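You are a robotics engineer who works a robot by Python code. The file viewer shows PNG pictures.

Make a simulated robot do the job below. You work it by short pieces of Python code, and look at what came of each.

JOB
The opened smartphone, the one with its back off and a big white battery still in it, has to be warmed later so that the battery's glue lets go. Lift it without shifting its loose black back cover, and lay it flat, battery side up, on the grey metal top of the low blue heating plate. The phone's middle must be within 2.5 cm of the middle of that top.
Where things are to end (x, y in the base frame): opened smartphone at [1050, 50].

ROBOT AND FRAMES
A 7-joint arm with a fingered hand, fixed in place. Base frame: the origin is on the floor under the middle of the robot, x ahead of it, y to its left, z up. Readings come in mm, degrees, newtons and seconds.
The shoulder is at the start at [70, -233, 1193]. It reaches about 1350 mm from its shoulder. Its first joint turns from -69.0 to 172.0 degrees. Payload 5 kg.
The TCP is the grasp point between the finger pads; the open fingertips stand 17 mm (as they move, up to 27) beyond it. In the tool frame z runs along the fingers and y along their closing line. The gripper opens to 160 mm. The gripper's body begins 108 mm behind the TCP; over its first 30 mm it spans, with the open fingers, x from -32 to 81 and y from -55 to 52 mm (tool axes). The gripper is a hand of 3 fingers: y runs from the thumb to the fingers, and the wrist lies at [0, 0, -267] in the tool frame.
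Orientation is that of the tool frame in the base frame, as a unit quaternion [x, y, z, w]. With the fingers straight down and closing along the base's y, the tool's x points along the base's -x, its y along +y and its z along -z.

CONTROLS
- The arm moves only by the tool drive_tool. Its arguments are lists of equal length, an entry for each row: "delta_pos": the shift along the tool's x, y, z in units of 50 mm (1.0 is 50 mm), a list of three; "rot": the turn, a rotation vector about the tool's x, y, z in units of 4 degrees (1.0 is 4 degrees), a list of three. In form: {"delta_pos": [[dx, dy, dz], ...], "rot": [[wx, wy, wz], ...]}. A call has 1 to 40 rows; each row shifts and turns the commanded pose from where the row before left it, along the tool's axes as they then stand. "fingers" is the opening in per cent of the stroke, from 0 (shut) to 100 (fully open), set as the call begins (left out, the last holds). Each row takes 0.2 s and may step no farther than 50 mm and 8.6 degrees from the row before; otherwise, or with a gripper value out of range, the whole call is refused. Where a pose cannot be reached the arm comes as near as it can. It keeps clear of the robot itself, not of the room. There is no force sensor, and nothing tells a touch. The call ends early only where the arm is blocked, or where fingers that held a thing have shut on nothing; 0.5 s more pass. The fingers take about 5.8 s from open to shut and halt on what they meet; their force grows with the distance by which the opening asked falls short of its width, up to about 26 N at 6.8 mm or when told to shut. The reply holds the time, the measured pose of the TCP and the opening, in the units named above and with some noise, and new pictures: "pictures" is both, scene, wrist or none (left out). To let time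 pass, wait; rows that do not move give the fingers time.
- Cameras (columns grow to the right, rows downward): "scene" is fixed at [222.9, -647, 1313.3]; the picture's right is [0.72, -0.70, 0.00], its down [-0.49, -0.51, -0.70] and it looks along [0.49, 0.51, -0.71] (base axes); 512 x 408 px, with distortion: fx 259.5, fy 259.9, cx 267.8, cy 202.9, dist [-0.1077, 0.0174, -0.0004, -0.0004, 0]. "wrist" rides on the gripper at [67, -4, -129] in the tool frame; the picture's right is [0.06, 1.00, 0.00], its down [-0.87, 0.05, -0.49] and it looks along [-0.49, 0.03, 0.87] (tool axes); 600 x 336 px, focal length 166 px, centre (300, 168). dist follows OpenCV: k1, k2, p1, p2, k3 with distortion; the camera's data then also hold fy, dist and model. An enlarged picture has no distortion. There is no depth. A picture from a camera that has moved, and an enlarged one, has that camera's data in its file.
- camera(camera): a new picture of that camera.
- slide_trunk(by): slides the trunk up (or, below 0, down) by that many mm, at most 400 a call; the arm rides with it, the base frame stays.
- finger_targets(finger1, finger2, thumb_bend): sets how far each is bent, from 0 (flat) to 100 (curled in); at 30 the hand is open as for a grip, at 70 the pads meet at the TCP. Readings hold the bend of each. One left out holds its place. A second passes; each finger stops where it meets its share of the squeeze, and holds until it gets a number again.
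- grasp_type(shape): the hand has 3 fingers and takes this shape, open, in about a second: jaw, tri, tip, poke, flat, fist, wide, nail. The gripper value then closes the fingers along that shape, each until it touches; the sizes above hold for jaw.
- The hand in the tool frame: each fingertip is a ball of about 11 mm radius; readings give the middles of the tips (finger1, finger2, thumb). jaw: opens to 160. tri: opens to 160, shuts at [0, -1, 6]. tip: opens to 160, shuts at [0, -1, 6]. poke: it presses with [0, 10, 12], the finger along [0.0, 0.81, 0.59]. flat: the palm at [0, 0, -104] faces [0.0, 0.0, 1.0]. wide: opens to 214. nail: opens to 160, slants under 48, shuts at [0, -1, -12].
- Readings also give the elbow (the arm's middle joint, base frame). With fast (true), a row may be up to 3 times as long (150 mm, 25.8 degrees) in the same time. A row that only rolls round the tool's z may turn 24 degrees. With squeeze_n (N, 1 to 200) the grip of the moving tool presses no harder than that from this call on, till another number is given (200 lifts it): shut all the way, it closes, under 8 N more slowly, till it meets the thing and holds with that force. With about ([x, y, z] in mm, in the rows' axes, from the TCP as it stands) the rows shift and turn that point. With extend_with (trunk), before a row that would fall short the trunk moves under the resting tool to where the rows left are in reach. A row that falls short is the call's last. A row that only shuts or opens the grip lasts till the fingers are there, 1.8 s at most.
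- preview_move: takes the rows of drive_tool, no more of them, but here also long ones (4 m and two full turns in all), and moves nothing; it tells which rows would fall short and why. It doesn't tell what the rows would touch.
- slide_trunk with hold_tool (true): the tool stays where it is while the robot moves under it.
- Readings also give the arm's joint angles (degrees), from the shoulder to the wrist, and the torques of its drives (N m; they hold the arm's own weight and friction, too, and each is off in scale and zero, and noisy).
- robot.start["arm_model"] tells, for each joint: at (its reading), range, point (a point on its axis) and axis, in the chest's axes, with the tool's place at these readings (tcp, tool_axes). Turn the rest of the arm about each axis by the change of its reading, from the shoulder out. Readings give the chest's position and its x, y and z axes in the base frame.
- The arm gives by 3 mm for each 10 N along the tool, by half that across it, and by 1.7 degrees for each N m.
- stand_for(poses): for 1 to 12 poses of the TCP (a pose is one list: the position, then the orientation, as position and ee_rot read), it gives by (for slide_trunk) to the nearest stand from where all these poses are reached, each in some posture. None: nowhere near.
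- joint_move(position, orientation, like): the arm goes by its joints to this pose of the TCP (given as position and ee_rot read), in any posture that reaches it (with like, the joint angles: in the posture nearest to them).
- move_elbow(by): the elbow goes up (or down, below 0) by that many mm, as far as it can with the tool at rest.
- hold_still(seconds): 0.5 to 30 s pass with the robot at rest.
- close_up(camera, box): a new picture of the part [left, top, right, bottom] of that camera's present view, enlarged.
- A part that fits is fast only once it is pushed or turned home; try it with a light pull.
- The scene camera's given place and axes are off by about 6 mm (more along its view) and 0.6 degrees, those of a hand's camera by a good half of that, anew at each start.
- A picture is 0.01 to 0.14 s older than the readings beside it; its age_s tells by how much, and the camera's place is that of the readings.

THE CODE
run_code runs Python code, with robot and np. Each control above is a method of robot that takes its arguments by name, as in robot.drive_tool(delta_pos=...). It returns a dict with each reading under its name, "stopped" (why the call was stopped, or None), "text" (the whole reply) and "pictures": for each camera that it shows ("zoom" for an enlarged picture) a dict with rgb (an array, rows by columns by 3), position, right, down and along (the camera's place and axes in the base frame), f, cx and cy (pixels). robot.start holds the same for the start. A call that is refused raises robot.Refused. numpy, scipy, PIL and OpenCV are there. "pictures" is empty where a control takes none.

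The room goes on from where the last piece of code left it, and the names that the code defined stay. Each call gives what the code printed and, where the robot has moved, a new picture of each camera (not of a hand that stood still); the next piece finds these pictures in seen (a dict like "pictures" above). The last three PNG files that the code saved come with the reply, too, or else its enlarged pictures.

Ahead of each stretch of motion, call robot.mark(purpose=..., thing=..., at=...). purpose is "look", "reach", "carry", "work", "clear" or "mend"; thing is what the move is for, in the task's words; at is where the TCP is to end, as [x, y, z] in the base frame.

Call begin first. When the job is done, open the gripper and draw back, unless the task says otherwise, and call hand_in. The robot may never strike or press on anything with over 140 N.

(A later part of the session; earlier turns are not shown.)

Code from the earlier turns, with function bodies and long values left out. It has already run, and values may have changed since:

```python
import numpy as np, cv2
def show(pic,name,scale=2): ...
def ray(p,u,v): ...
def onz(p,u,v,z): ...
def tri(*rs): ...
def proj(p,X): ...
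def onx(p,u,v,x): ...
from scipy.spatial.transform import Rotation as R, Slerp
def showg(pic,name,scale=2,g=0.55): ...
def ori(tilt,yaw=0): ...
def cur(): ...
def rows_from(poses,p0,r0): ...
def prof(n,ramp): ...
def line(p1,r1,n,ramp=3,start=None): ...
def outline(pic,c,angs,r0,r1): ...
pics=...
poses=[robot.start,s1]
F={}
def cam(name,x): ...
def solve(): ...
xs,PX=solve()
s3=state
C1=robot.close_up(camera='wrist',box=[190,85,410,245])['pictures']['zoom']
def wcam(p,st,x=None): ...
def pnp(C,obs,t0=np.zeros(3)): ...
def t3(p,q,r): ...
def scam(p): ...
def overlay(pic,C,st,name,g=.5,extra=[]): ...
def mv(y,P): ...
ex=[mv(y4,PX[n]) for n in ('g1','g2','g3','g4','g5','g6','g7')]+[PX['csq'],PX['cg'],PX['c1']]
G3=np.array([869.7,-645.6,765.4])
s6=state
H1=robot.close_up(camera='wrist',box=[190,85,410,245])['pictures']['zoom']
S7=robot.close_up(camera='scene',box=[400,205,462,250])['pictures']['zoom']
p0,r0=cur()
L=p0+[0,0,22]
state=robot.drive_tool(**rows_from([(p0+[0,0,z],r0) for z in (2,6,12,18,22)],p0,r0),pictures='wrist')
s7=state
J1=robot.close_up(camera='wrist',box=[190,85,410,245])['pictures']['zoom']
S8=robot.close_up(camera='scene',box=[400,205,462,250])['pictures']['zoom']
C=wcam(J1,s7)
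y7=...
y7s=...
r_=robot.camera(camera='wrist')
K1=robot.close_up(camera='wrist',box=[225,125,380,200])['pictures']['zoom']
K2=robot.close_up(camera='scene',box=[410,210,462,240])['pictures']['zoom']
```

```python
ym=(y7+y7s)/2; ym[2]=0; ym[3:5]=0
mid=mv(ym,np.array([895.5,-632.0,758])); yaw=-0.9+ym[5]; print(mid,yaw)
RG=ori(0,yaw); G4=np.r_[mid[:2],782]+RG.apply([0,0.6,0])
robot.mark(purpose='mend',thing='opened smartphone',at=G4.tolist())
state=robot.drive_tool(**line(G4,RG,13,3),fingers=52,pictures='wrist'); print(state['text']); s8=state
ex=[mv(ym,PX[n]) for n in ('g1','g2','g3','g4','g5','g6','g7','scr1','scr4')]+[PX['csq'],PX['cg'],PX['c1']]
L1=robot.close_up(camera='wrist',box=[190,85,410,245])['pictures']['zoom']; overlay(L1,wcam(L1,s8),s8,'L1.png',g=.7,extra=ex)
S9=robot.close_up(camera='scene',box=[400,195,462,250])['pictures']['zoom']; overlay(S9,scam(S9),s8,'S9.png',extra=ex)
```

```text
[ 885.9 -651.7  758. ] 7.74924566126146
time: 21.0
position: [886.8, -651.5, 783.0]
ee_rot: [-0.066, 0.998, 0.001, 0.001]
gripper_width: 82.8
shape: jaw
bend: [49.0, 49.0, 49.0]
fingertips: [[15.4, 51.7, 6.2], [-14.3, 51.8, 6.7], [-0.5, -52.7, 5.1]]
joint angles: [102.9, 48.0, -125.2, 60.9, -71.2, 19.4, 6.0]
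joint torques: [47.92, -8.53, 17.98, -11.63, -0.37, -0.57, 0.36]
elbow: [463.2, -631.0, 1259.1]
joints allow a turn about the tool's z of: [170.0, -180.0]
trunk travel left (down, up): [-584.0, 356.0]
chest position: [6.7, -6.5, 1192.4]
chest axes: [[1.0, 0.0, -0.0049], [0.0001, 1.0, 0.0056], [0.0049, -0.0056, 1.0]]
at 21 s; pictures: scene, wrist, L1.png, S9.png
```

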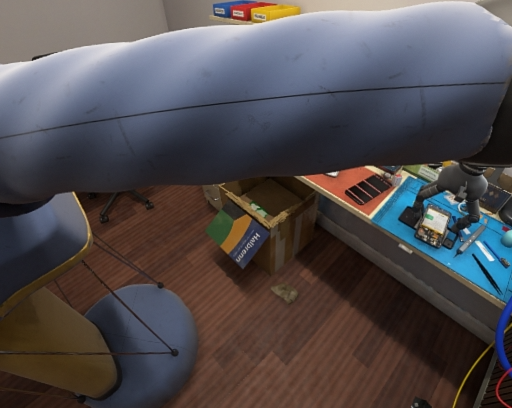

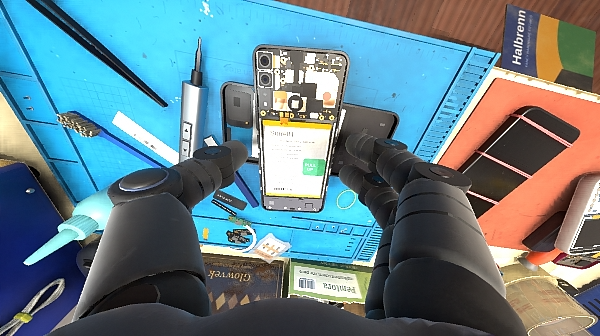

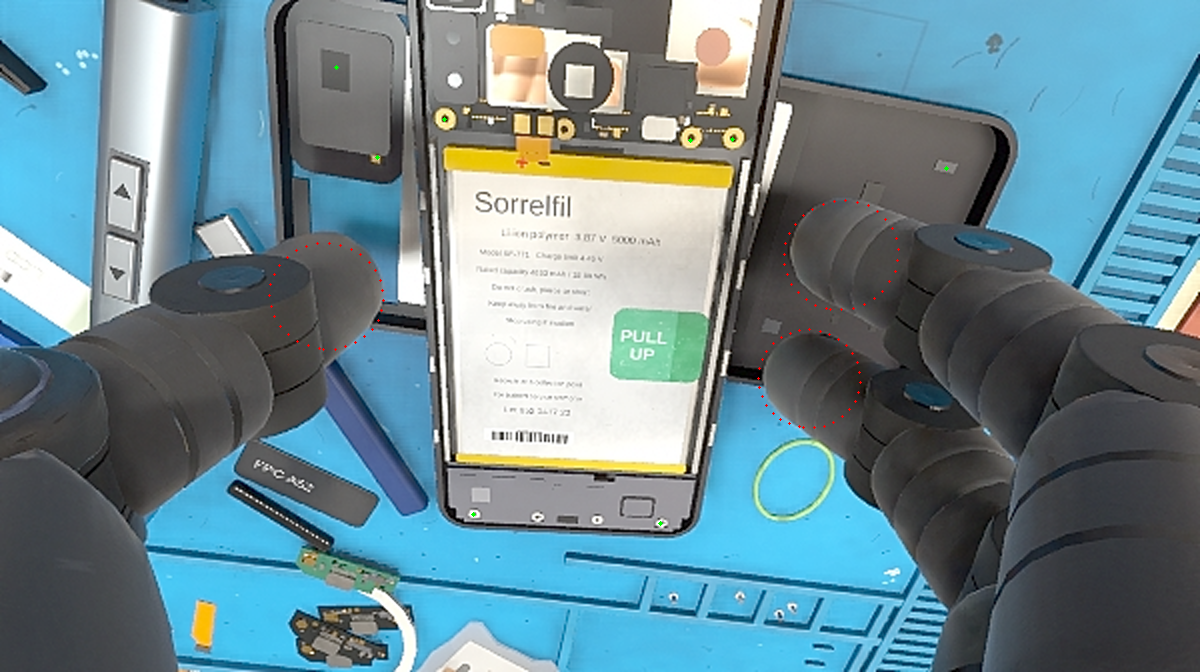

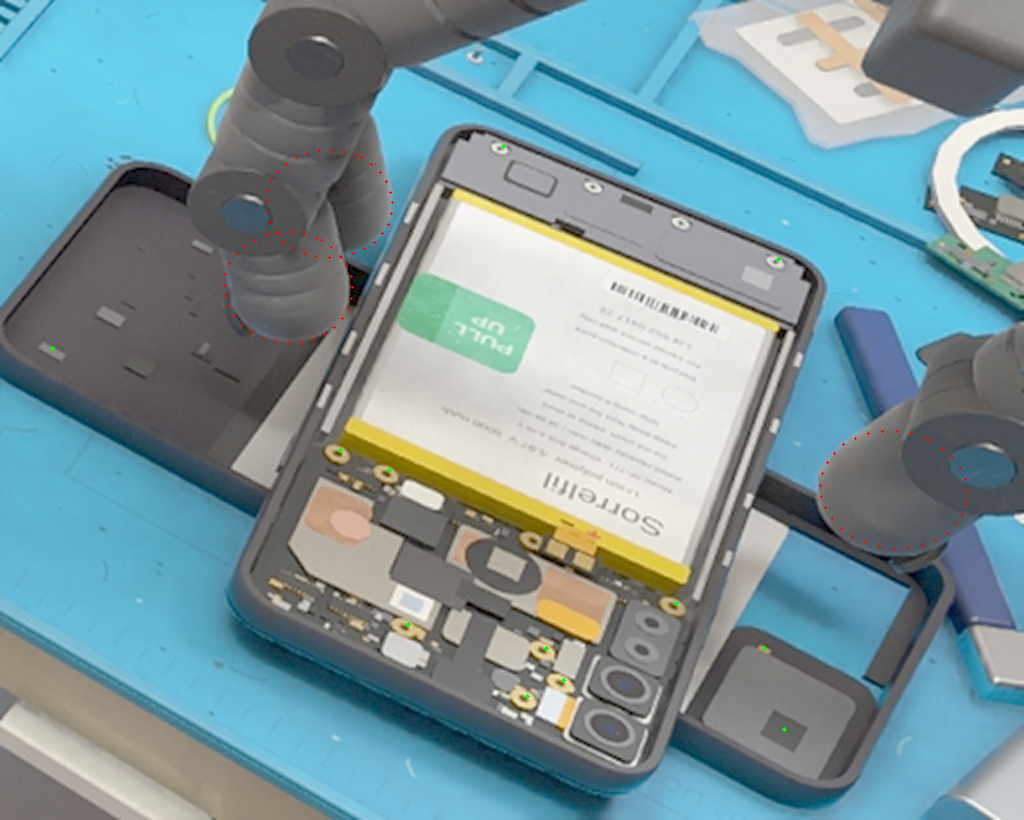

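```python
G5=np.r_[G4[:2]-[0.8,0.1],761.5]
robot.mark(purpose='reach',thing='opened smartphone',at=G5.tolist())
p0,r0=cur()
state=robot.drive_tool(**rows_from([(p0+(G5-p0)*s,RG) for s in (.2,.52,.8,.94,1)],p0,r0),pictures='wrist'); print(state['text']); s9=state
for t in state['fingertips']: print(cur()[0]+cur()[1].apply(t))
M1=robot.close_up(camera='wrist',box=[190,60,410,235])['pictures']['zoom']; overlay(M1,wcam(M1,s9),s9,'M1.png',g=.7,extra=ex)
S10=robot.close_up(camera='scene',box=[400,195,462,250])['pictures']['zoom']; overlay(S10,scam(S10),s9,'S10.png',extra=ex)
```

```text
time: 22.2
position: [884.3, -650.6, 763.8]
ee_rot: [-0.066, 0.998, 0.002, 0.001]
gripper_width: 82.6
shape: jaw
bend: [49.0, 49.0, 49.0]
fingertips: [[15.2, 52.3, 5.2], [-15.5, 52.1, 6.2], [-0.5, -52.7, 5.1]]
joint angles: [101.2, 48.0, -124.7, 60.5, -69.9, 19.1, 6.2]
joint torques: [45.47, -7.42, 17.14, -11.37, -0.58, -0.41, 0.16]
elbow: [466.9, -629.5, 1251.3]
joints allow a turn about the tool's z of: [170.0, -180.0]
trunk travel left (down, up): [-584.0, 356.0]
chest position: [6.3, -6.3, 1192.5]
chest axes: [[1.0, 0.0, -0.0046], [0.0, 1.0, 0.0054], [0.0046, -0.0054, 1.0]]
[ 862.4 -600.7  758.8]
[ 892.8 -596.9  757.8]
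[ 891.7 -702.8  758.5]
at 22 s; pictures: scene, wrist, M1.png, S10.png
```

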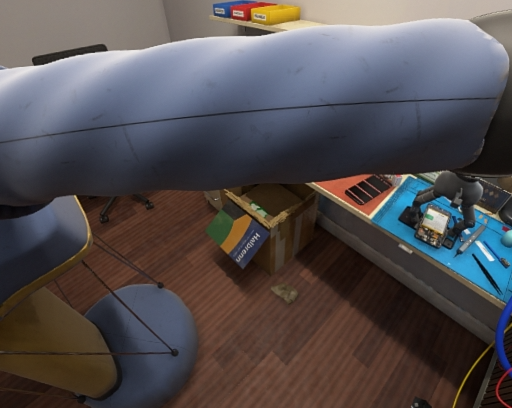

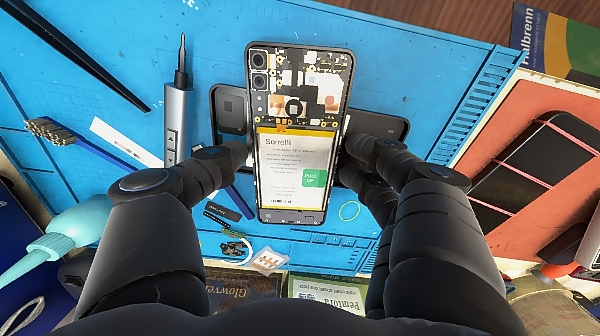

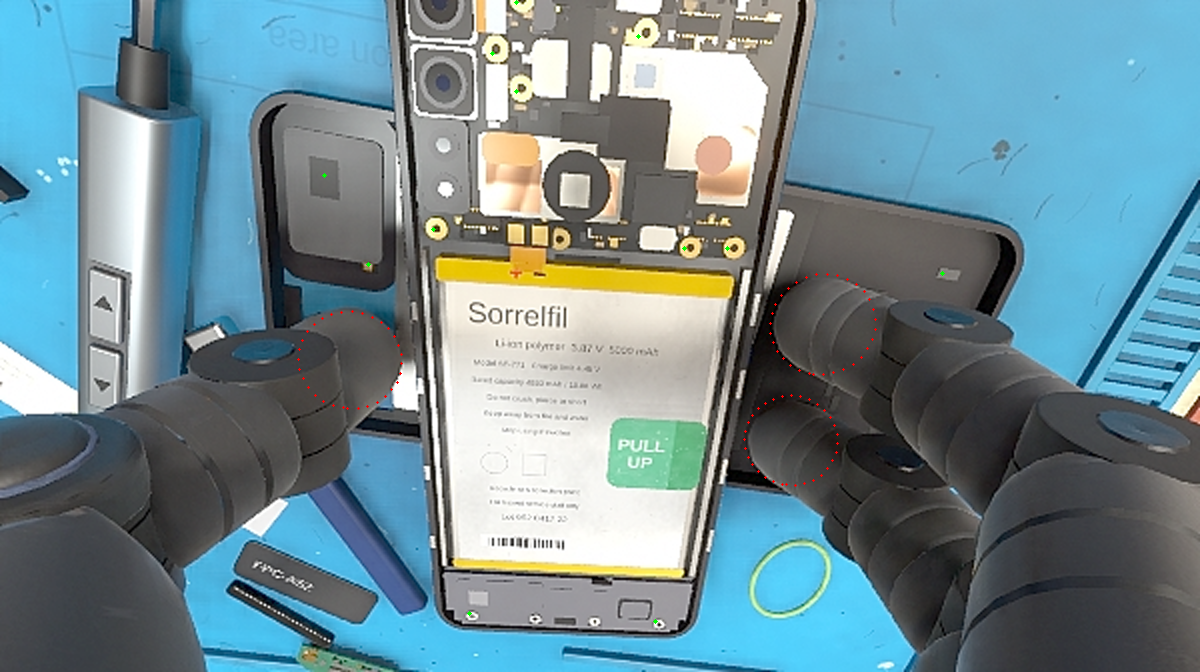

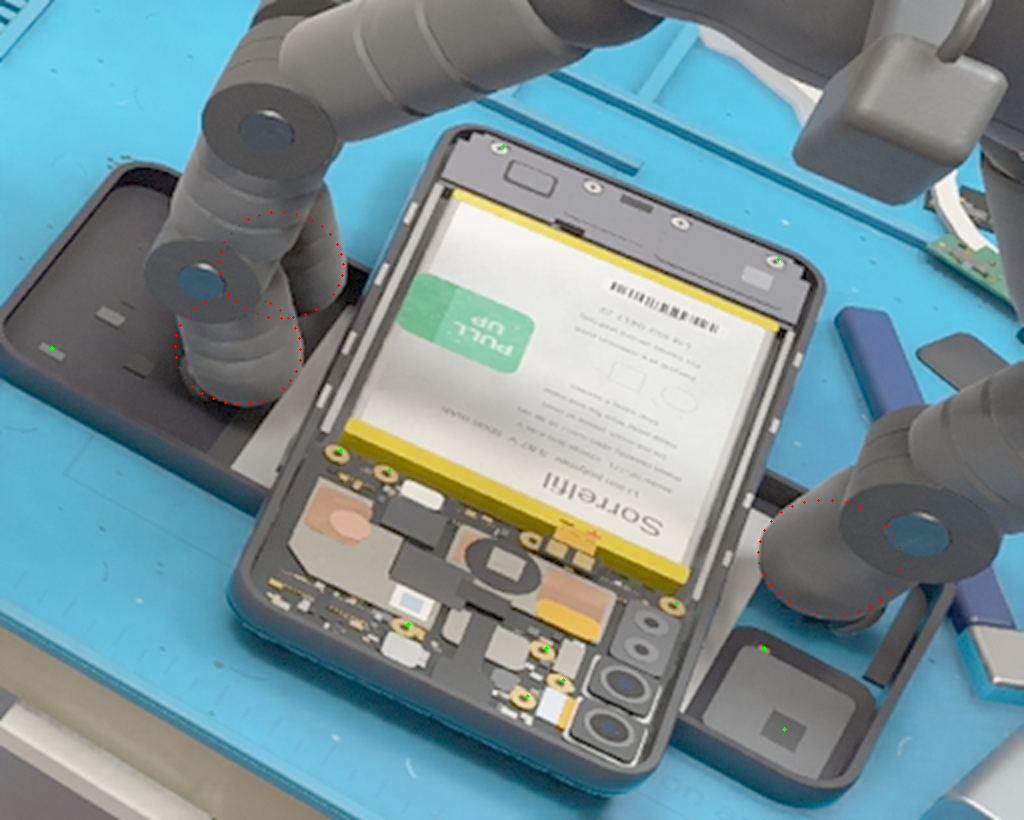

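```python
robot.mark(purpose='reach',thing='opened smartphone',at=cur()[0].tolist())
state=robot.drive_tool(delta_pos=[[0,0,-0.5/50],[0,0,0],[0,0,0],[0,0,0]],rot=[[0,0,0]]*4,fingers=0,squeeze_n=14,pictures='wrist'); print(state['text']); s10=state
for t in state['fingertips']: print(cur()[0]+cur()[1].apply(t))
N1=robot.close_up(camera='wrist',box=[190,40,410,235])['pictures']['zoom']; overlay(N1,wcam(N1,s10),s10,'N1.png',g=.7,extra=ex)
S11=robot.close_up(camera='scene',box=[400,195,462,250])['pictures']['zoom']; overlay(S11,scam(S11),s10,'S11.png',extra=ex)
```

```text
time: 23.9
position: [885.0, -652.1, 762.7]
ee_rot: [-0.07, 0.998, 0.002, 0.0]
gripper_width: 69.6
shape: jaw
bend: [52.0, 52.0, 53.0]
fingertips: [[14.1, 46.0, 6.2], [-14.3, 45.7, 6.0], [0.1, -46.0, 5.0]]
joint angles: [101.2, 48.0, -124.8, 60.5, -70.0, 19.1, 5.7]
joint torques: [45.68, -6.62, 16.21, -11.97, -0.35, -0.89, 0.34]
elbow: [467.2, -628.7, 1248.0]
joints allow a turn about the tool's z of: [170.0, -180.0]
trunk travel left (down, up): [-584.0, 356.0]
chest position: [6.4, -6.2, 1192.4]
chest axes: [[1.0, 0.0, -0.0047], [0.0, 1.0, 0.0054], [0.0047, -0.0054, 1.0]]
[ 864.6 -608.5  756.7]
[ 892.8 -604.8  756.9]
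[ 891.3 -697.6  757.5]
at 24 s; pictures: scene, wrist, N1.png, S11.png
```

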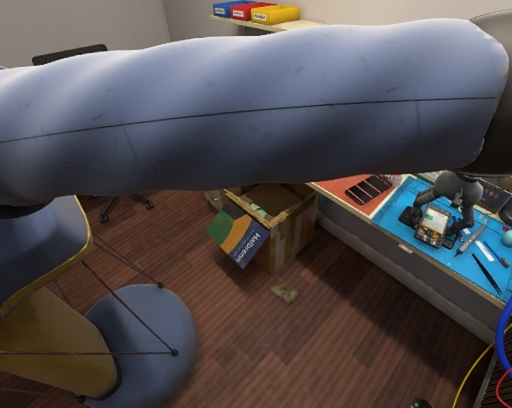

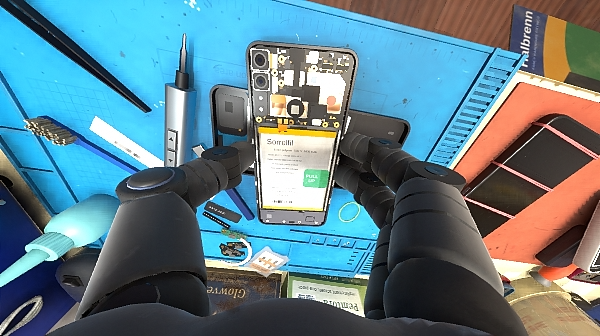

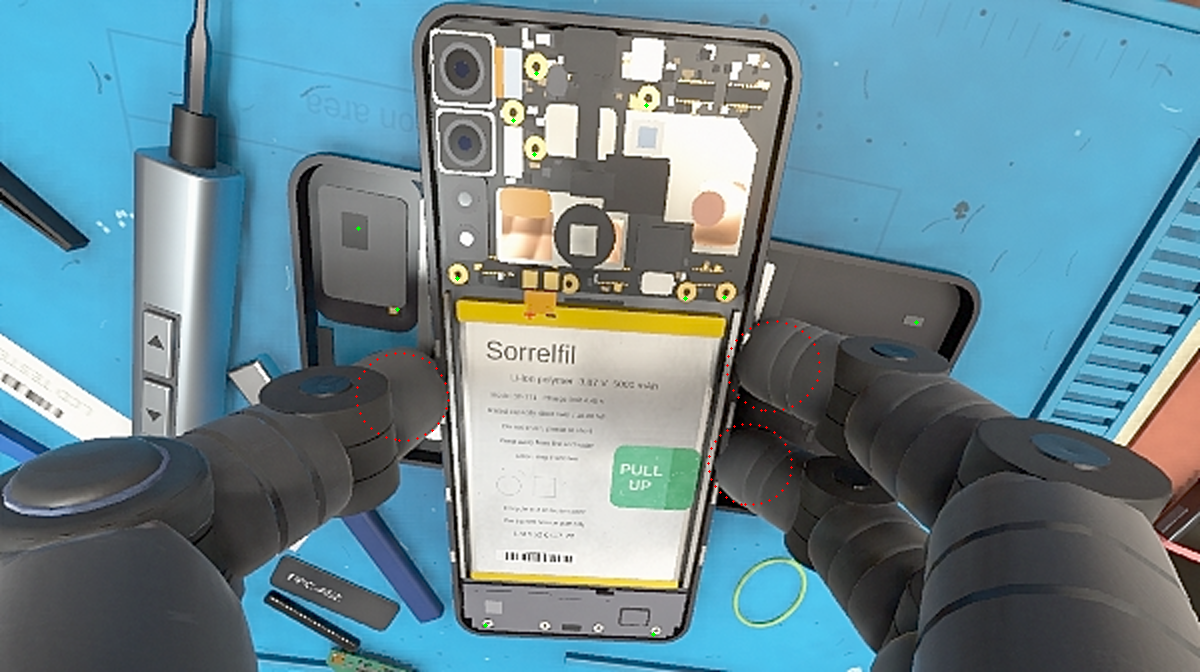

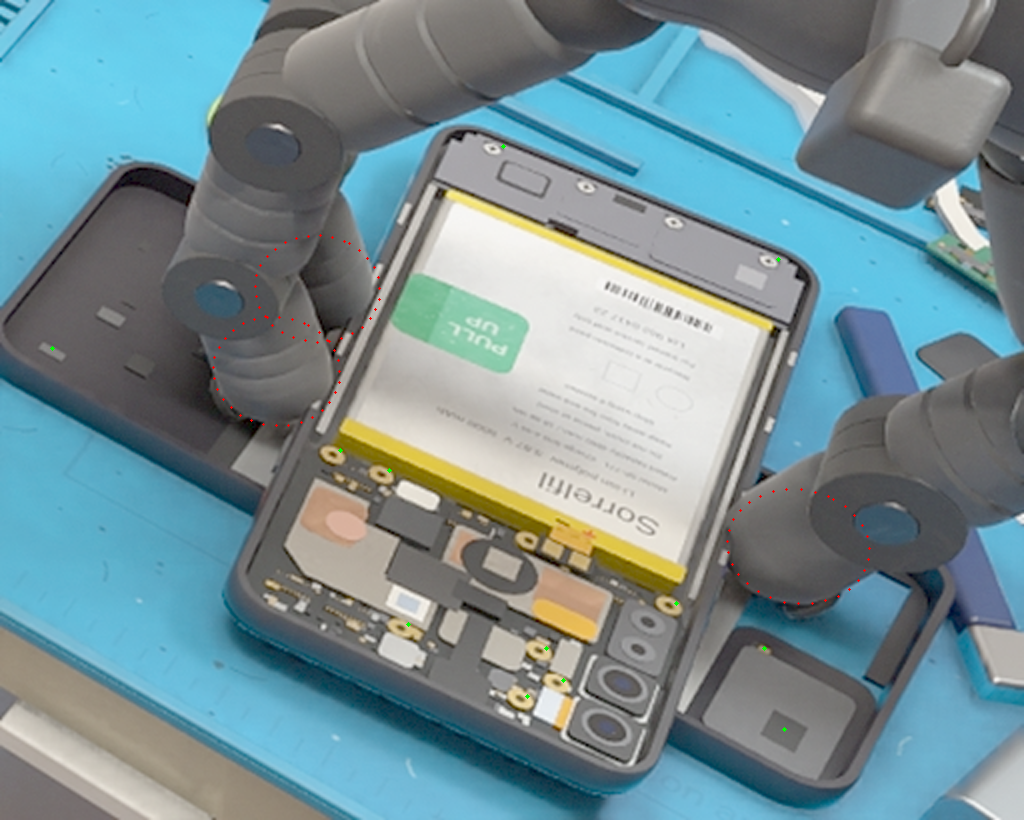

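```python
p0,r0=cur(); L=p0+[0,0,22]
robot.mark(purpose='carry',thing='opened smartphone',at=L.tolist())
state=robot.drive_tool(**rows_from([(p0+[0,0,z],r0) for z in (2,6,12,18,22)],p0,r0),pictures='wrist'); print(state['text']); s11=state
O1=robot.close_up(camera='wrist',box=[190,40,410,235])['pictures']['zoom']; overlay(O1,wcam(O1,s11),s11,'O1.png',g=.7,extra=ex[-3:])
S12=robot.close_up(camera='scene',box=[400,195,462,250])['pictures']['zoom']; overlay(S12,scam(S12),s11,'S12.png',extra=ex[-3:])
```

```text
time: 26.0
position: [884.2, -650.8, 783.6]
ee_rot: [-0.07, 0.998, -0.003, 0.0]
gripper_width: 69.5
shape: jaw
bend: [52.0, 52.0, 53.0]
fingertips: [[14.1, 46.0, 6.2], [-14.3, 45.7, 6.0], [0.1, -46.0, 5.0]]
joint angles: [102.9, 48.3, -124.6, 61.5, -71.7, 18.6, 5.7]
joint torques: [47.9, -7.84, 18.82, -11.83, -0.56, -0.52, 0.34]
elbow: [460.5, -632.0, 1259.7]
joints allow a turn about the tool's z of: [170.0, -180.0]
trunk travel left (down, up): [-584.0, 356.0]
chest position: [5.3, -7.4, 1194.1]
chest axes: [[1.0, 0.0, -0.0051], [0.0, 1.0, 0.0057], [0.0051, -0.0057, 1.0]]
at 26 s; pictures: scene, wrist, O1.png, S12.png
```

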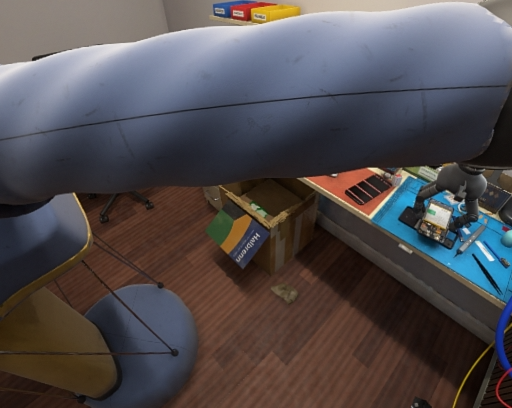

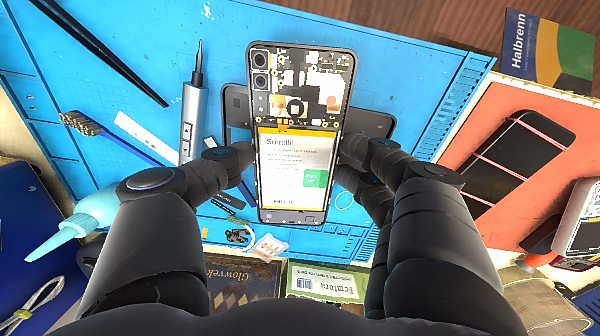

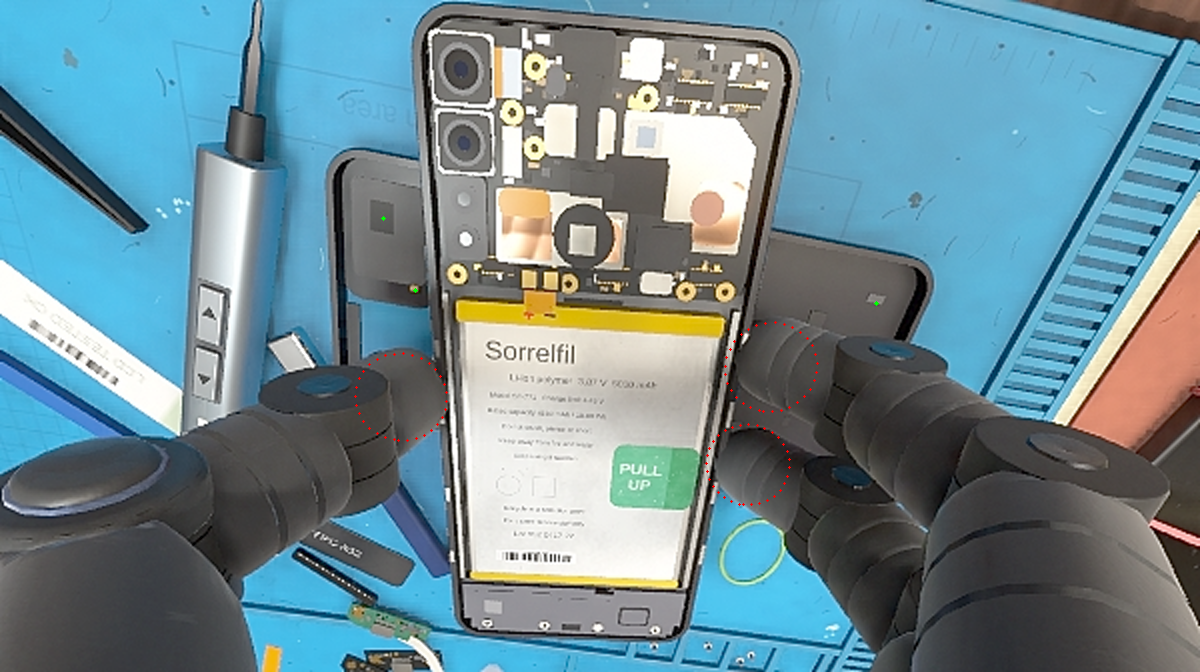

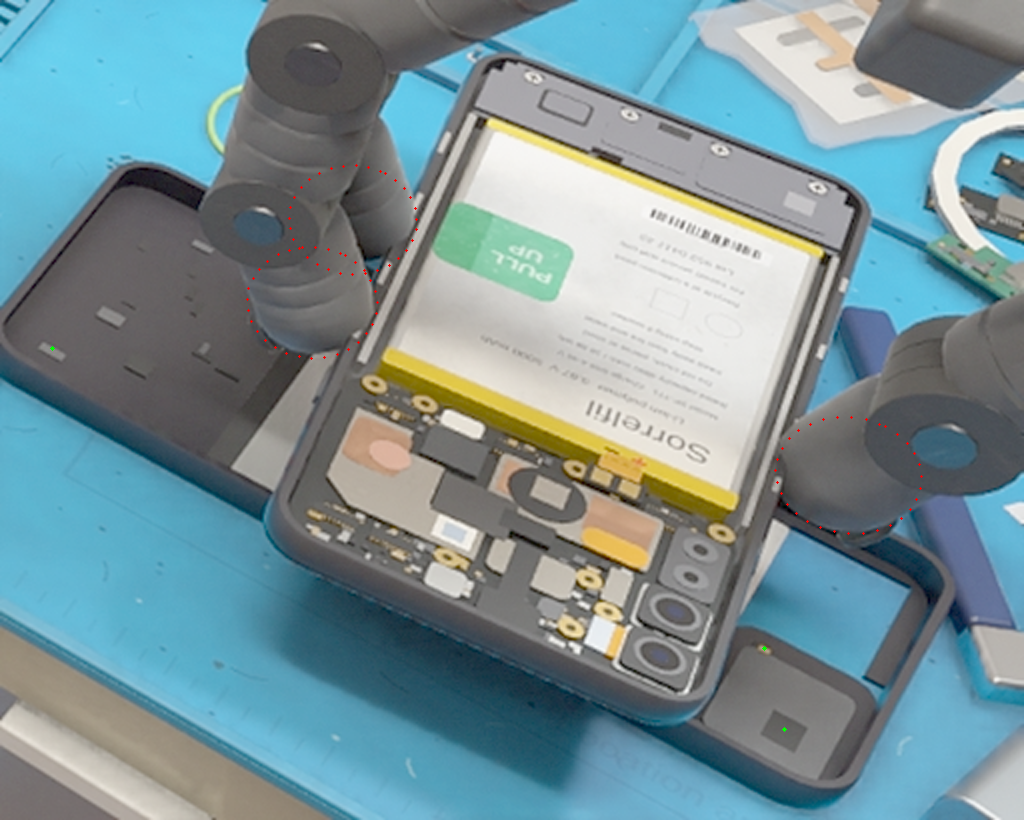

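```python
from scipy.interpolate import BSpline
def curve(ctrl,r1,n,ramp,rs=(0,1)):
    p0,r0=cur(); P=np.array([p0]+ctrl,float); k=min(3,len(P)-1)
    t=np.r_[[0]*k,np.linspace(0,1,len(P)-k+1),[1]*k]; Q=BSpline(t,P,k)(np.linspace(0,1,600))
    s=np.r_[0,np.cumsum(np.linalg.norm(np.diff(Q,axis=0),axis=1))]; s/=s[-1]
    sl=Slerp([0,1],R.concatenate([r0,r1])); ps=[]
    for u in prof(n,ramp):
        w=np.clip((u-rs[0])/(rs[1]-rs[0]),0,1); w=w*w*(3-2*w)
        ps.append((np.array([np.interp(u,s,Q[:,i]) for i in range(3)]),sl(w)))
    return rows_from(ps,p0,r0),ps
HV=[980,51,878]
rows,ps=curve([[884,-645,840],[886,-520,875],[890,-250,880],[900,-40,880],[935,45,880],HV],ori(11),25,4,(.15,.95))
print(np.array([p for p,_ in ps])[::2], np.linalg.norm(rows['delta_pos'],axis=1).max())
pv=robot.preview_move(**rows)['text']; print(pv)
if pv.startswith('every row'):
    robot.mark(purpose='carry',thing='opened smartphone',at=HV)
    state=robot.drive_tool(**rows,pictures='both'); print(state['text']); s12=state
    P1=robot.close_up(camera='wrist',box=[130,40,470,260])['pictures']['zoom']; showg(P1,'P1.png',g=.7)
    S13=robot.close_up(camera='scene',box=[215,0,345,140])['pictures']['zoom']; showg(S13,'S13.png',g=.6)
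    S14=robot.close_up(camera='scene',box=[250,75,335,140])['pictures']['zoom']; overlay(S14,scam(S14),s12,'S14.png',g=.6)
```

```text
[[ 884.2 -649.9  789.8]
 [ 884.3 -631.7  824.4]
 [ 885.2 -570.4  855.4]
 [ 886.3 -499.5  867.9]
 [ 887.4 -427.6  874.2]
 [ 888.7 -355.6  877.4]
 [ 890.4 -283.5  878.9]
 [ 892.6 -211.4  879.6]
 [ 896.6 -139.3  879.9]
 [ 904.7  -67.7  880. ]
 [ 922.6    2.   879.9]
 [ 959.4   44.9  878.9]
 [ 980.    51.   878. ]] 0.7213753921426015
every row is in reach
fingertips at the last pose, as now bent (base frame): [[969.0, 96.0, 872.0], [998.0, 96.0, 877.0], [983.0, 4.0, 875.0]]
time: 31.5
position: [981.5, 51.0, 881.5]
ee_rot: [-0.001, 0.996, 0.002, 0.094]
gripper_width: 69.4
shape: jaw
bend: [52.0, 52.0, 53.0]
fingertips: [[14.1, 46.0, 6.2], [-14.3, 45.7, 6.0], [0.1, -46.0, 5.0]]
joint angles: [103.8, 6.1, -112.2, 65.4, -70.9, 11.5, 60.6]
joint torques: [56.69, -1.58, 20.82, -12.97, -0.12, -0.87, 0.28]
elbow: [619.6, -258.9, 1314.8]
joints allow a turn about the tool's z of: [120.0, -250.0]
trunk travel left (down, up): [-584.0, 356.0]
chest position: [7.9, -1.8, 1193.4]
chest axes: [[1.0, 0.0002, -0.0059], [-0.0002, 1.0, 0.0018], [0.0059, -0.0018, 1.0]]
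at 31 s; pictures: scene, wrist, P1.png, S13.png, S14.png
```

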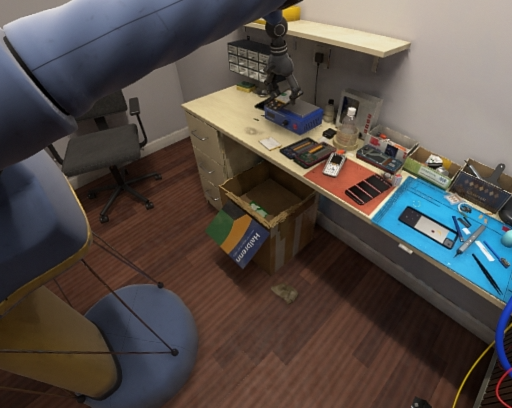

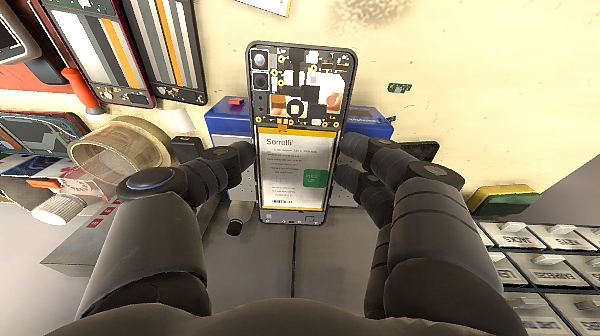

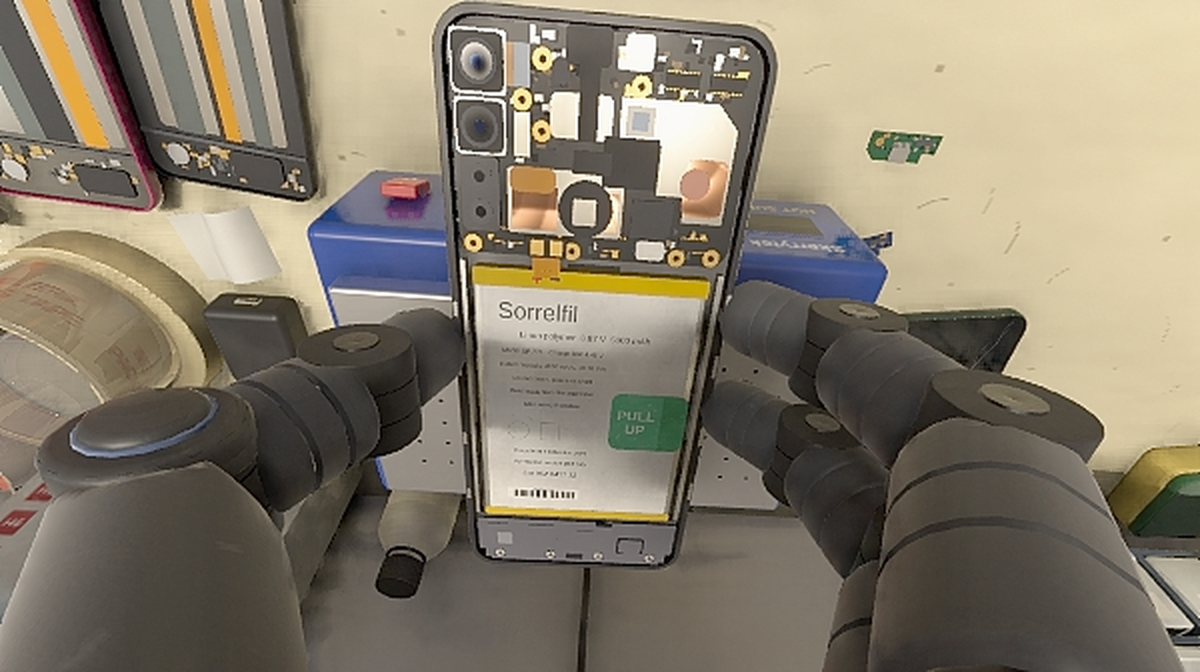

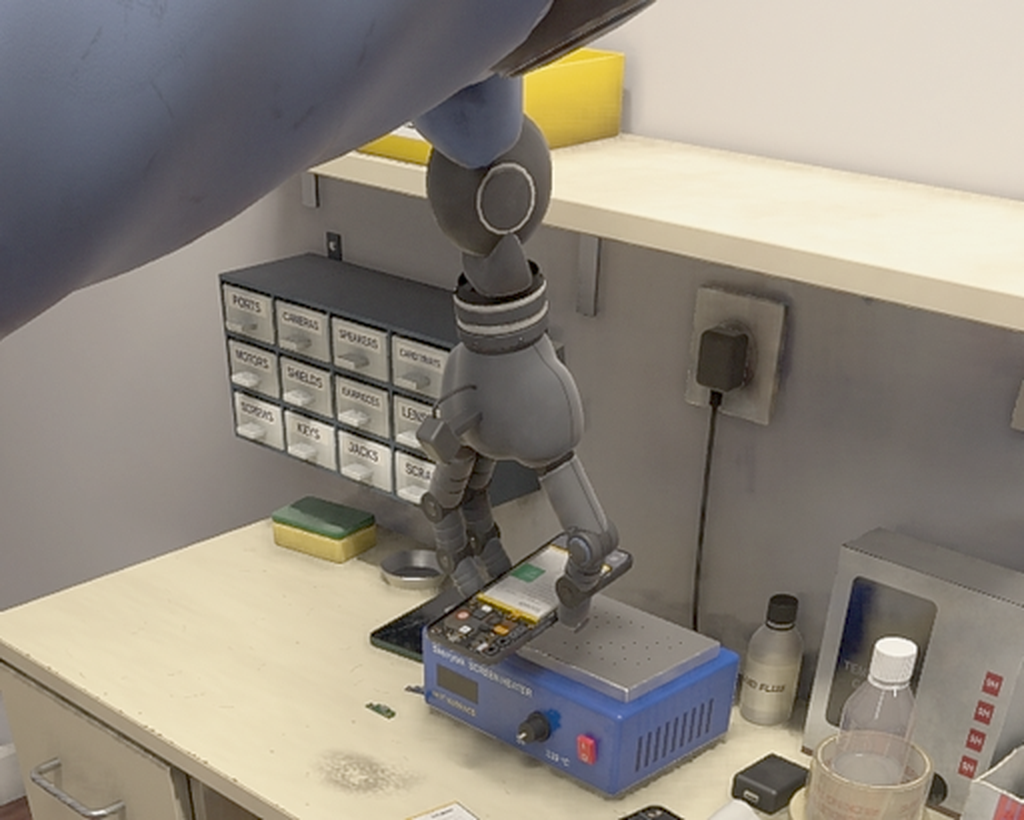

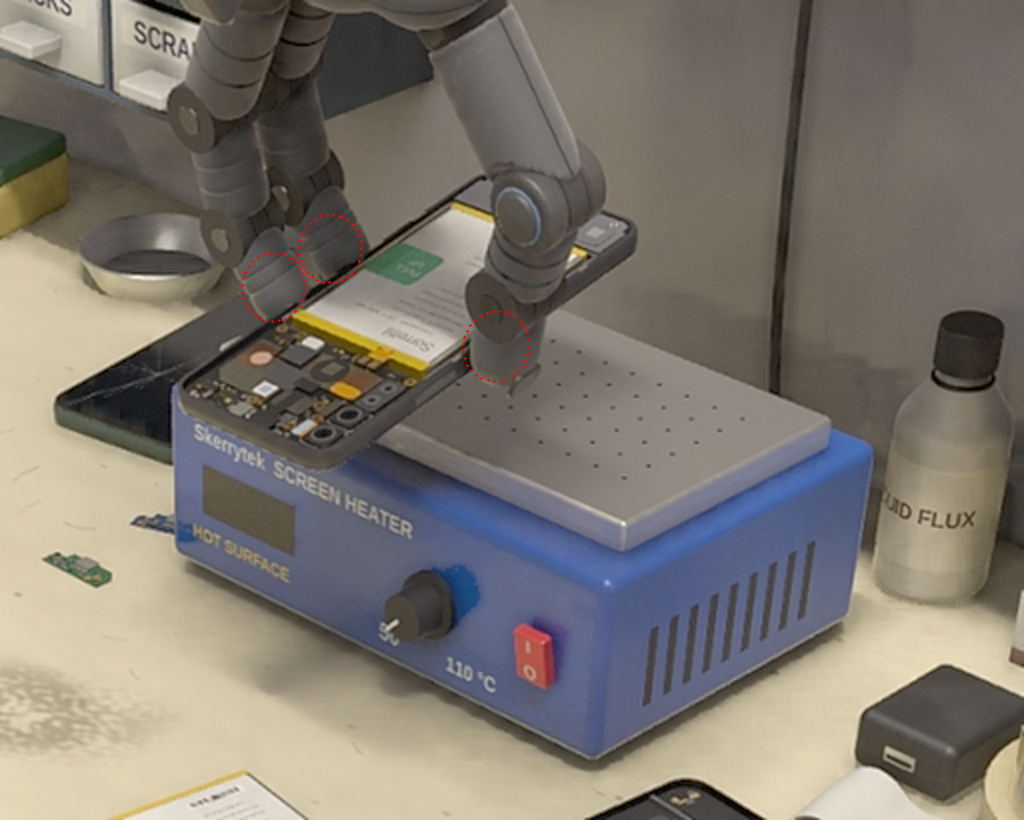

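```python
Q1=robot.close_up(camera='wrist',box=[195,85,275,215])['pictures']['zoom']; showg(Q1,'Q1.png',g=.7)
Q2=robot.close_up(camera='wrist',box=[455,205,600,336])['pictures']['zoom']; showg(Q2,'Q2.png',g=.6)
S15=robot.close_up(camera='scene',box=[245,0,310,60])['pictures']['zoom']
am=robot.start['arm_model']
def fk(st):
    T=np.eye(4); pts=[]; axs=[]
    for q,q0,p,ax in zip(st['joint angles'],am['at'],am['point'],am['axis']):
        p=np.array(p); ax=np.array(ax); pts.append(T[:3,:3]@p+T[:3,3]); axs.append(T[:3,:3]@ax)
        M=R.from_rotvec(ax/np.linalg.norm(ax)*(q-q0),degrees=True).as_matrix(); A=np.eye(4); A[:3,:3]=M; A[:3,3]=p-M@p; T=T@A
    pts.append(T[:3,:3]@am['tcp']+T[:3,3]); Cx=np.array(st['chest axes'])
    return np.array(pts)@Cx+st['chest position'],np.array(axs)@Cx
pts,axs=fk(s12); print(pts,axs.round(2).tolist())
W=cur()[0]+cur()[1].apply([0,0,-267]); print('wrist',W)
overlay(S15,scam(S15),s12,'S15.png',g=.6,extra=[W,pts[4],pts[5]])
Cs=scam(S13)
for uv in [(426,185),(552,180),(540,135),(445,232),(540,218),(523,95),(415,125)]:
    o,d=ray(Cs,uv[0]/2,uv[1]/2); print(uv,np.linalg.norm(np.cross(W-o,d)).round(1))
```

```text
[[  72.5 -146.9 1193.7]
 [  72.6 -234.9 1193.5]
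 [ 235.3 -252.8 1233.2]
 [ 622.  -259.9 1313. ]
 [ 894.2   58.4 1236. ]
 [ 927.8   49.6 1148.5]
 [ 938.3   49.7 1094.5]
 [ 978.6   50.5  886.7]] [[0.0, -1.0, -0.0], [0.24, 0.0, -0.97], [0.97, -0.11, 0.24], [-0.18, 0.37, 0.91], [0.8, -0.48, 0.36], [0.48, 0.87, 0.1], [0.19, 0.0, -0.98]]
wrist [ 931.5   49.9 1143.8]
(426, 185) 36.2
(552, 180) 40.3
(540, 135) 37.6
(445, 232) 37.3
(540, 218) 39.9
(523, 95) 44.0
(415, 125) 48.8
at 31 s; pictures: Q1.png, Q2.png, S15.png
```

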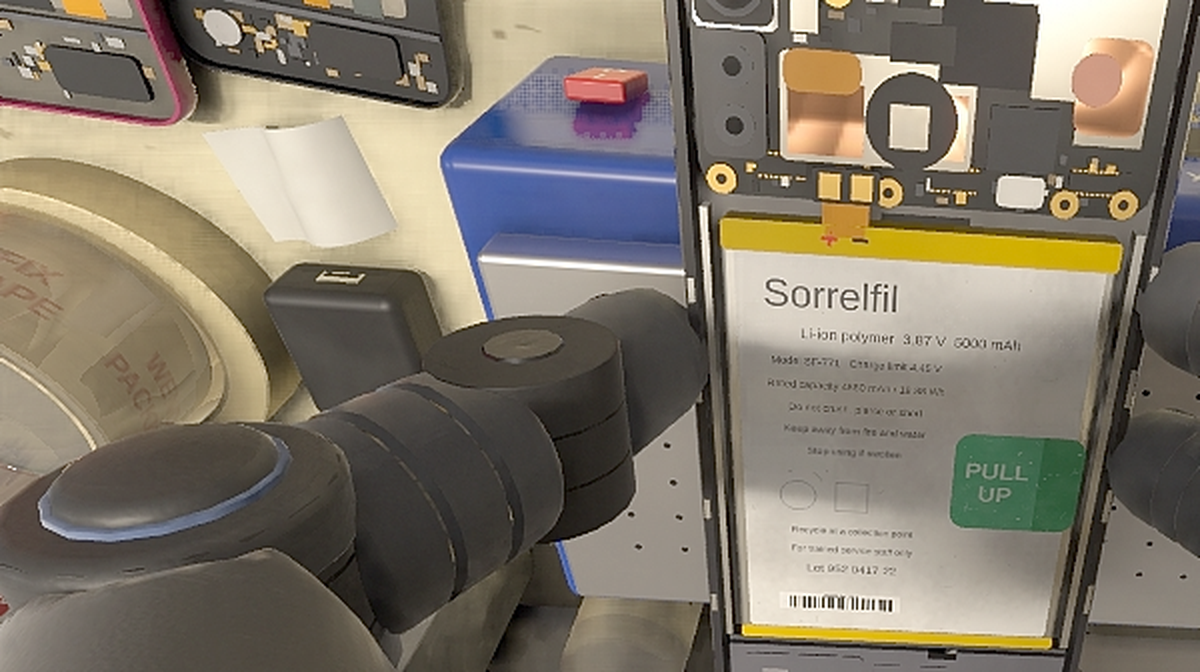

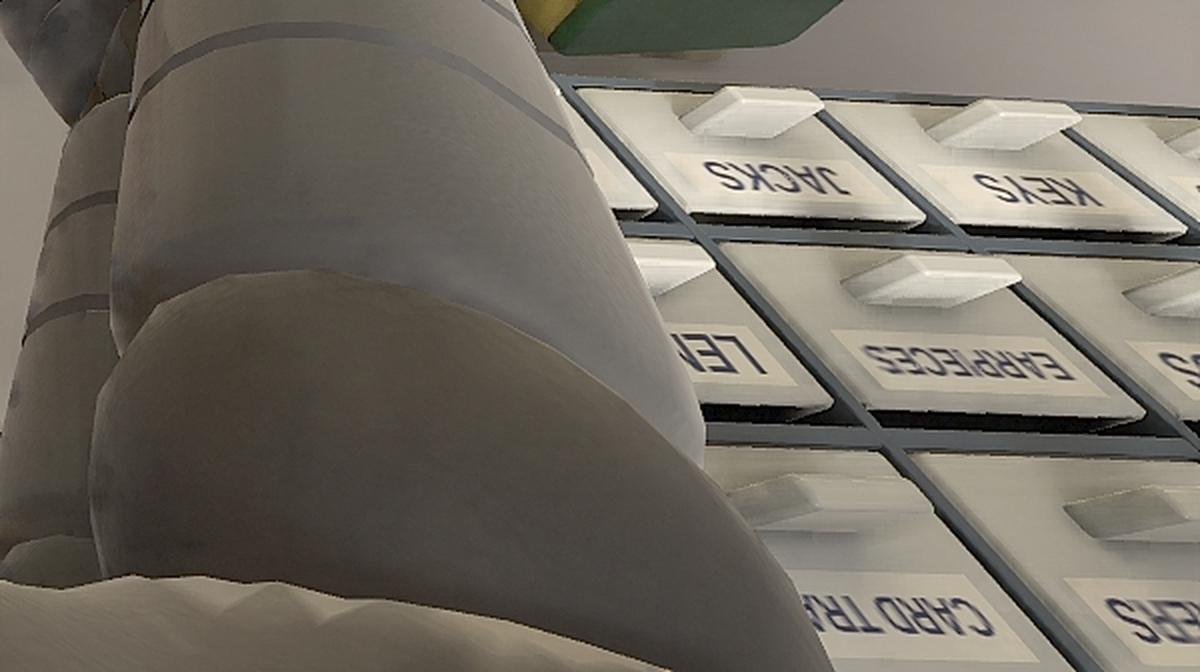

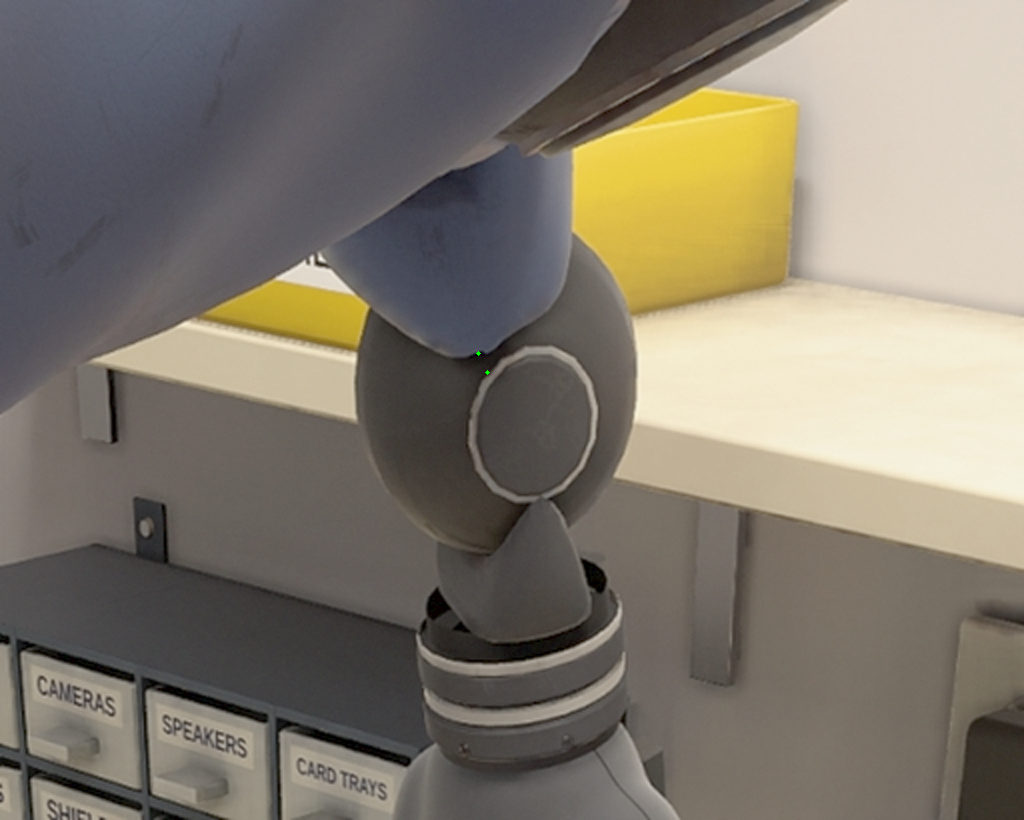

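```python
poses.append(s12); k=len(poses)-1
pics['P1']=(P1,k); pics['Q1']=(Q1,k); pics['Q2']=(Q2,k); pics['S14']=(S14,'S')
F['pNR']={'h':(591,433),'Q1':(480,256)}
F['pFR']={'h':(786,333),'Q1':(581,596)}
F['green']['P1']=(904,146)
F['usb']={'h':(851,655),'Q1':(341,277)}
F['flux']={'h':(919,243),'P1':(396,588)}
F['j1']={'cb':(337,419),'Q2':(700,236)}
F['j2']={'cb':(253,386),'Q2':(968,252)}
F['j3']={'cb':(335,332),'Q2':(886,442)}
F['hpink']={'S14':(260,358),'P1':(696,184)}
F['hbsq']={'S14':(266,389),'P1':(641,121)}
import io,contextlib
PX0=dict(PX); xs0=xs.copy()
buf=io.StringIO()
with contextlib.redirect_stdout(buf): xs,PXn=solve()
Ls=buf.getvalue().splitlines(); print(Ls[0]); print(Ls[5]); print('\n'.join(Ls[22:]))
Cc=cam('c',xs); Cb=cam('cb',xs)
wall=onz(Cb,556/2,489/2,PXn['cab1'][2]); print('wall',wall)
s=onx(Cc,965/2,193/2,wall[0]); print('shelf',s,onz(Cc,850/2,241/2,s[2]),onz(Cc,166/2,97/2,s[2]))
C15=scam(S15); s=onx(C15,900/2,299/2,wall[0]); print(s,onz(C15,700/2,437/2,s[2]),onz(C15,300/2,363/2,s[2]))
C=wcam(P1,s12,xs0)
y12=pnp(C,dict(scr1=(650,559),scr2=(598,556),scr3=(550,554),scr4=(500,552),g1=(710,258),g2=(675,257),g3=(473,242),g4=(541,131),g5=(521,99),g6=(542,58),g7=(641,85),bsq=(641,121),pink=(696,184)),t0=np.array([86,683,115.]))
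pm=mv(y12,np.array([895.5,-632.0,752.7])); print('phone underside middle',pm,'in tool',cur()[1].inv().apply(pm-cur()[0]))
```

```text
cost 10.77844159174756 cams [-6.03, -4.84, 2.66, 0.16, 0.16, 0.18, -2.72, 2.89, 2.81, -0.07, 0.17, -0.45, 10.83, -0.06, 0.1, -0.06, -0.03, 0.04, 0.07, -0.39, 0.13, 0.11, 0.02, 0.06, 0.04, 0.35, 0.05, -0.1, 0.05, -0.06, 0.02, 0.13, -0.25, 0.02, -0.03, -0.01, -0.07]
g1 [ 864.4 -601.3  758.3] [1.4 0.7 2. ] [0.2, 0.3, 0.4]
rc [ 790.  -490.3  741.8] [1.3 0.9 2. ] [0.3, 0.2]
rc2 [ 789.1 -229.6  741.6] [1.5 1.2 2. ] [0.5, 0.5]
rspot [ 830.2 -243.5  743.2] [1.4 1.2 1.9] [0.4, 0.1, 0.2]
strip [ 894.5 -283.5  766.9] [1.4 1.1 1.9] [0.6, 0.2, 0.7]
green [948.5 189.  740.9] [1.6 1.1 2.2] [1.2, 1.6, 0.3]
pNL [992.2 154.1 827.5] [1.7 1.1 2.1] [0.4, 0.6]
pFL [1106.2  154.2  828.1] [2.  1.2 2.2] [0.4, 0.6]
cab1 [1115.6  266.3  836.3] [2.4 1.3 2.4] [1.0, 0.7]
cab2 [1112.4  589.1  837.8] [4.  2.9 3.2] [1.7, 0.9]
cap [1072.3 -210.7  891.6] [2.6 2.6 2.1] [0.2, 0.1]
pNR [992.1 -45.2 828. ] [1.4 0.9 1.9] [0.3, 0.2]
pFR [1105.4  -45.2  828.9] [1.6 1.  2. ] [0.5, 0.4]
usb [1047.3 -134.4  753. ] [1.6 1.  1.9] [0.1, 0.1]
flux [1177.2  -51.2  843.4] [2.  1.2 2.2] [0.4, 0.6]
j1 [1117.1  352.2  884.2] [ 8.8 11.   4.7] [0.5, 0.2]
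j2 [1121.4  437.2  883.4] [5.5 7.6 3.4] [0.1, 0.0]
j3 [1120.8  357.2  930.7] [5.9 7.3 2.8] [1.4, 0.5]
hpink [933.6  73.  866.6] [1.3 0.9 2. ] [0.4, 0.2]
hbsq [921.5  58.2 864.3] [1.3 0.8 2. ] [0.6, 0.3]
wall [1228.3  267.6  836.3]
shelf [1228.3 -297.8 1118.6] [1021.9 -301.2 1118.6] [1024.4  594.4 1118.6]
[1228.3  149.4 1117.8] [1021.5   55.  1117.8] [1010.7  216.5 1117.8]
shift [ 86.4 682.  117.8] rot [ -0.3 -10.7   1. ] rms 0.57
phone underside middle [982.8  50.  870.7] in tool [ 0.7 -1.  10.9]
at 31 s; pictures: none, as the robot has not moved
```

```python
PL=[1037,54,850.3]
rows,ps=curve([[1015,53,878],[1036,54,866],PL],ori(13.5),10,4,(0,.7))
for p,r in ps: print(p,p+r.apply([0,0,-267]))
pv=robot.preview_move(**rows)['text']; print(pv)
if pv.startswith('every row'):
    robot.mark(purpose='carry',thing='opened smartphone',at=PL)
    state=robot.drive_tool(**rows,pictures='both'); print(state['text']); s13=state
    U1=robot.close_up(camera='wrist',box=[130,40,470,260])['pictures']['zoom']; showg(U1,'U1.png',g=.7)
    S16=robot.close_up(camera='scene',box=[215,0,345,140])['pictures']['zoom']; showg(S16,'S16.png',g=.6)
    S17=robot.close_up(camera='scene',box=[268,85,320,125])['pictures']['zoom']; overlay(S17,scam(S17),s13,'S17.png',g=.6)
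```

```text
[983.4  51.1 881.3] [ 933.3   50.  1143.6]
[987.8  51.4 880.7] [ 937.3   50.3 1142.9]
[994.9  51.8 879.5] [ 942.5   50.9 1141.3]
[1004.5   52.3  877.2] [ 948.6   51.8 1138.3]
[1014.6   52.9  873.8] [ 954.7   52.7 1134. ]
[1024.1   53.4  868.9] [ 961.9   53.4 1128.5]
[1031.6   53.8  862.5] [ 969.3   53.8 1122.2]
[1035.5   53.9  856.5] [ 973.2   53.9 1116.1]
[1036.8   54.   852.2] [ 974.5   54.  1111.8]
[1037.    54.   850.3] [ 974.7   54.  1109.9]
every row is in reach
fingertips at the last pose, as now bent (base frame): [[1025.0, 99.0, 840.0], [1054.0, 99.0, 847.0], [1039.0, 7.0, 844.0]]
time: 33.6
position: [1038.1, 53.3, 850.1]
ee_rot: [0.002, 0.993, -0.001, 0.118]
gripper_width: 69.4
shape: jaw
bend: [52.0, 52.0, 53.0]
fingertips: [[14.1, 46.0, 6.2], [-14.3, 45.7, 6.0], [0.1, -46.0, 5.0]]
joint angles: [100.6, 2.1, -114.3, 54.7, -68.0, 10.9, 55.8]
joint torques: [56.95, -0.58, 16.21, -12.46, -0.1, -1.02, 0.19]
elbow: [623.6, -221.0, 1283.5]
joints allow a turn about the tool's z of: [130.0, -250.0]
trunk travel left (down, up): [-584.0, 356.0]
chest position: [8.1, -1.6, 1193.4]
chest axes: [[1.0, -0.0001, -0.0062], [0.0001, 1.0, 0.0016], [0.0062, -0.0016, 1.0]]
at 34 s; pictures: scene, wrist, U1.png, S16.png, S17.png
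```

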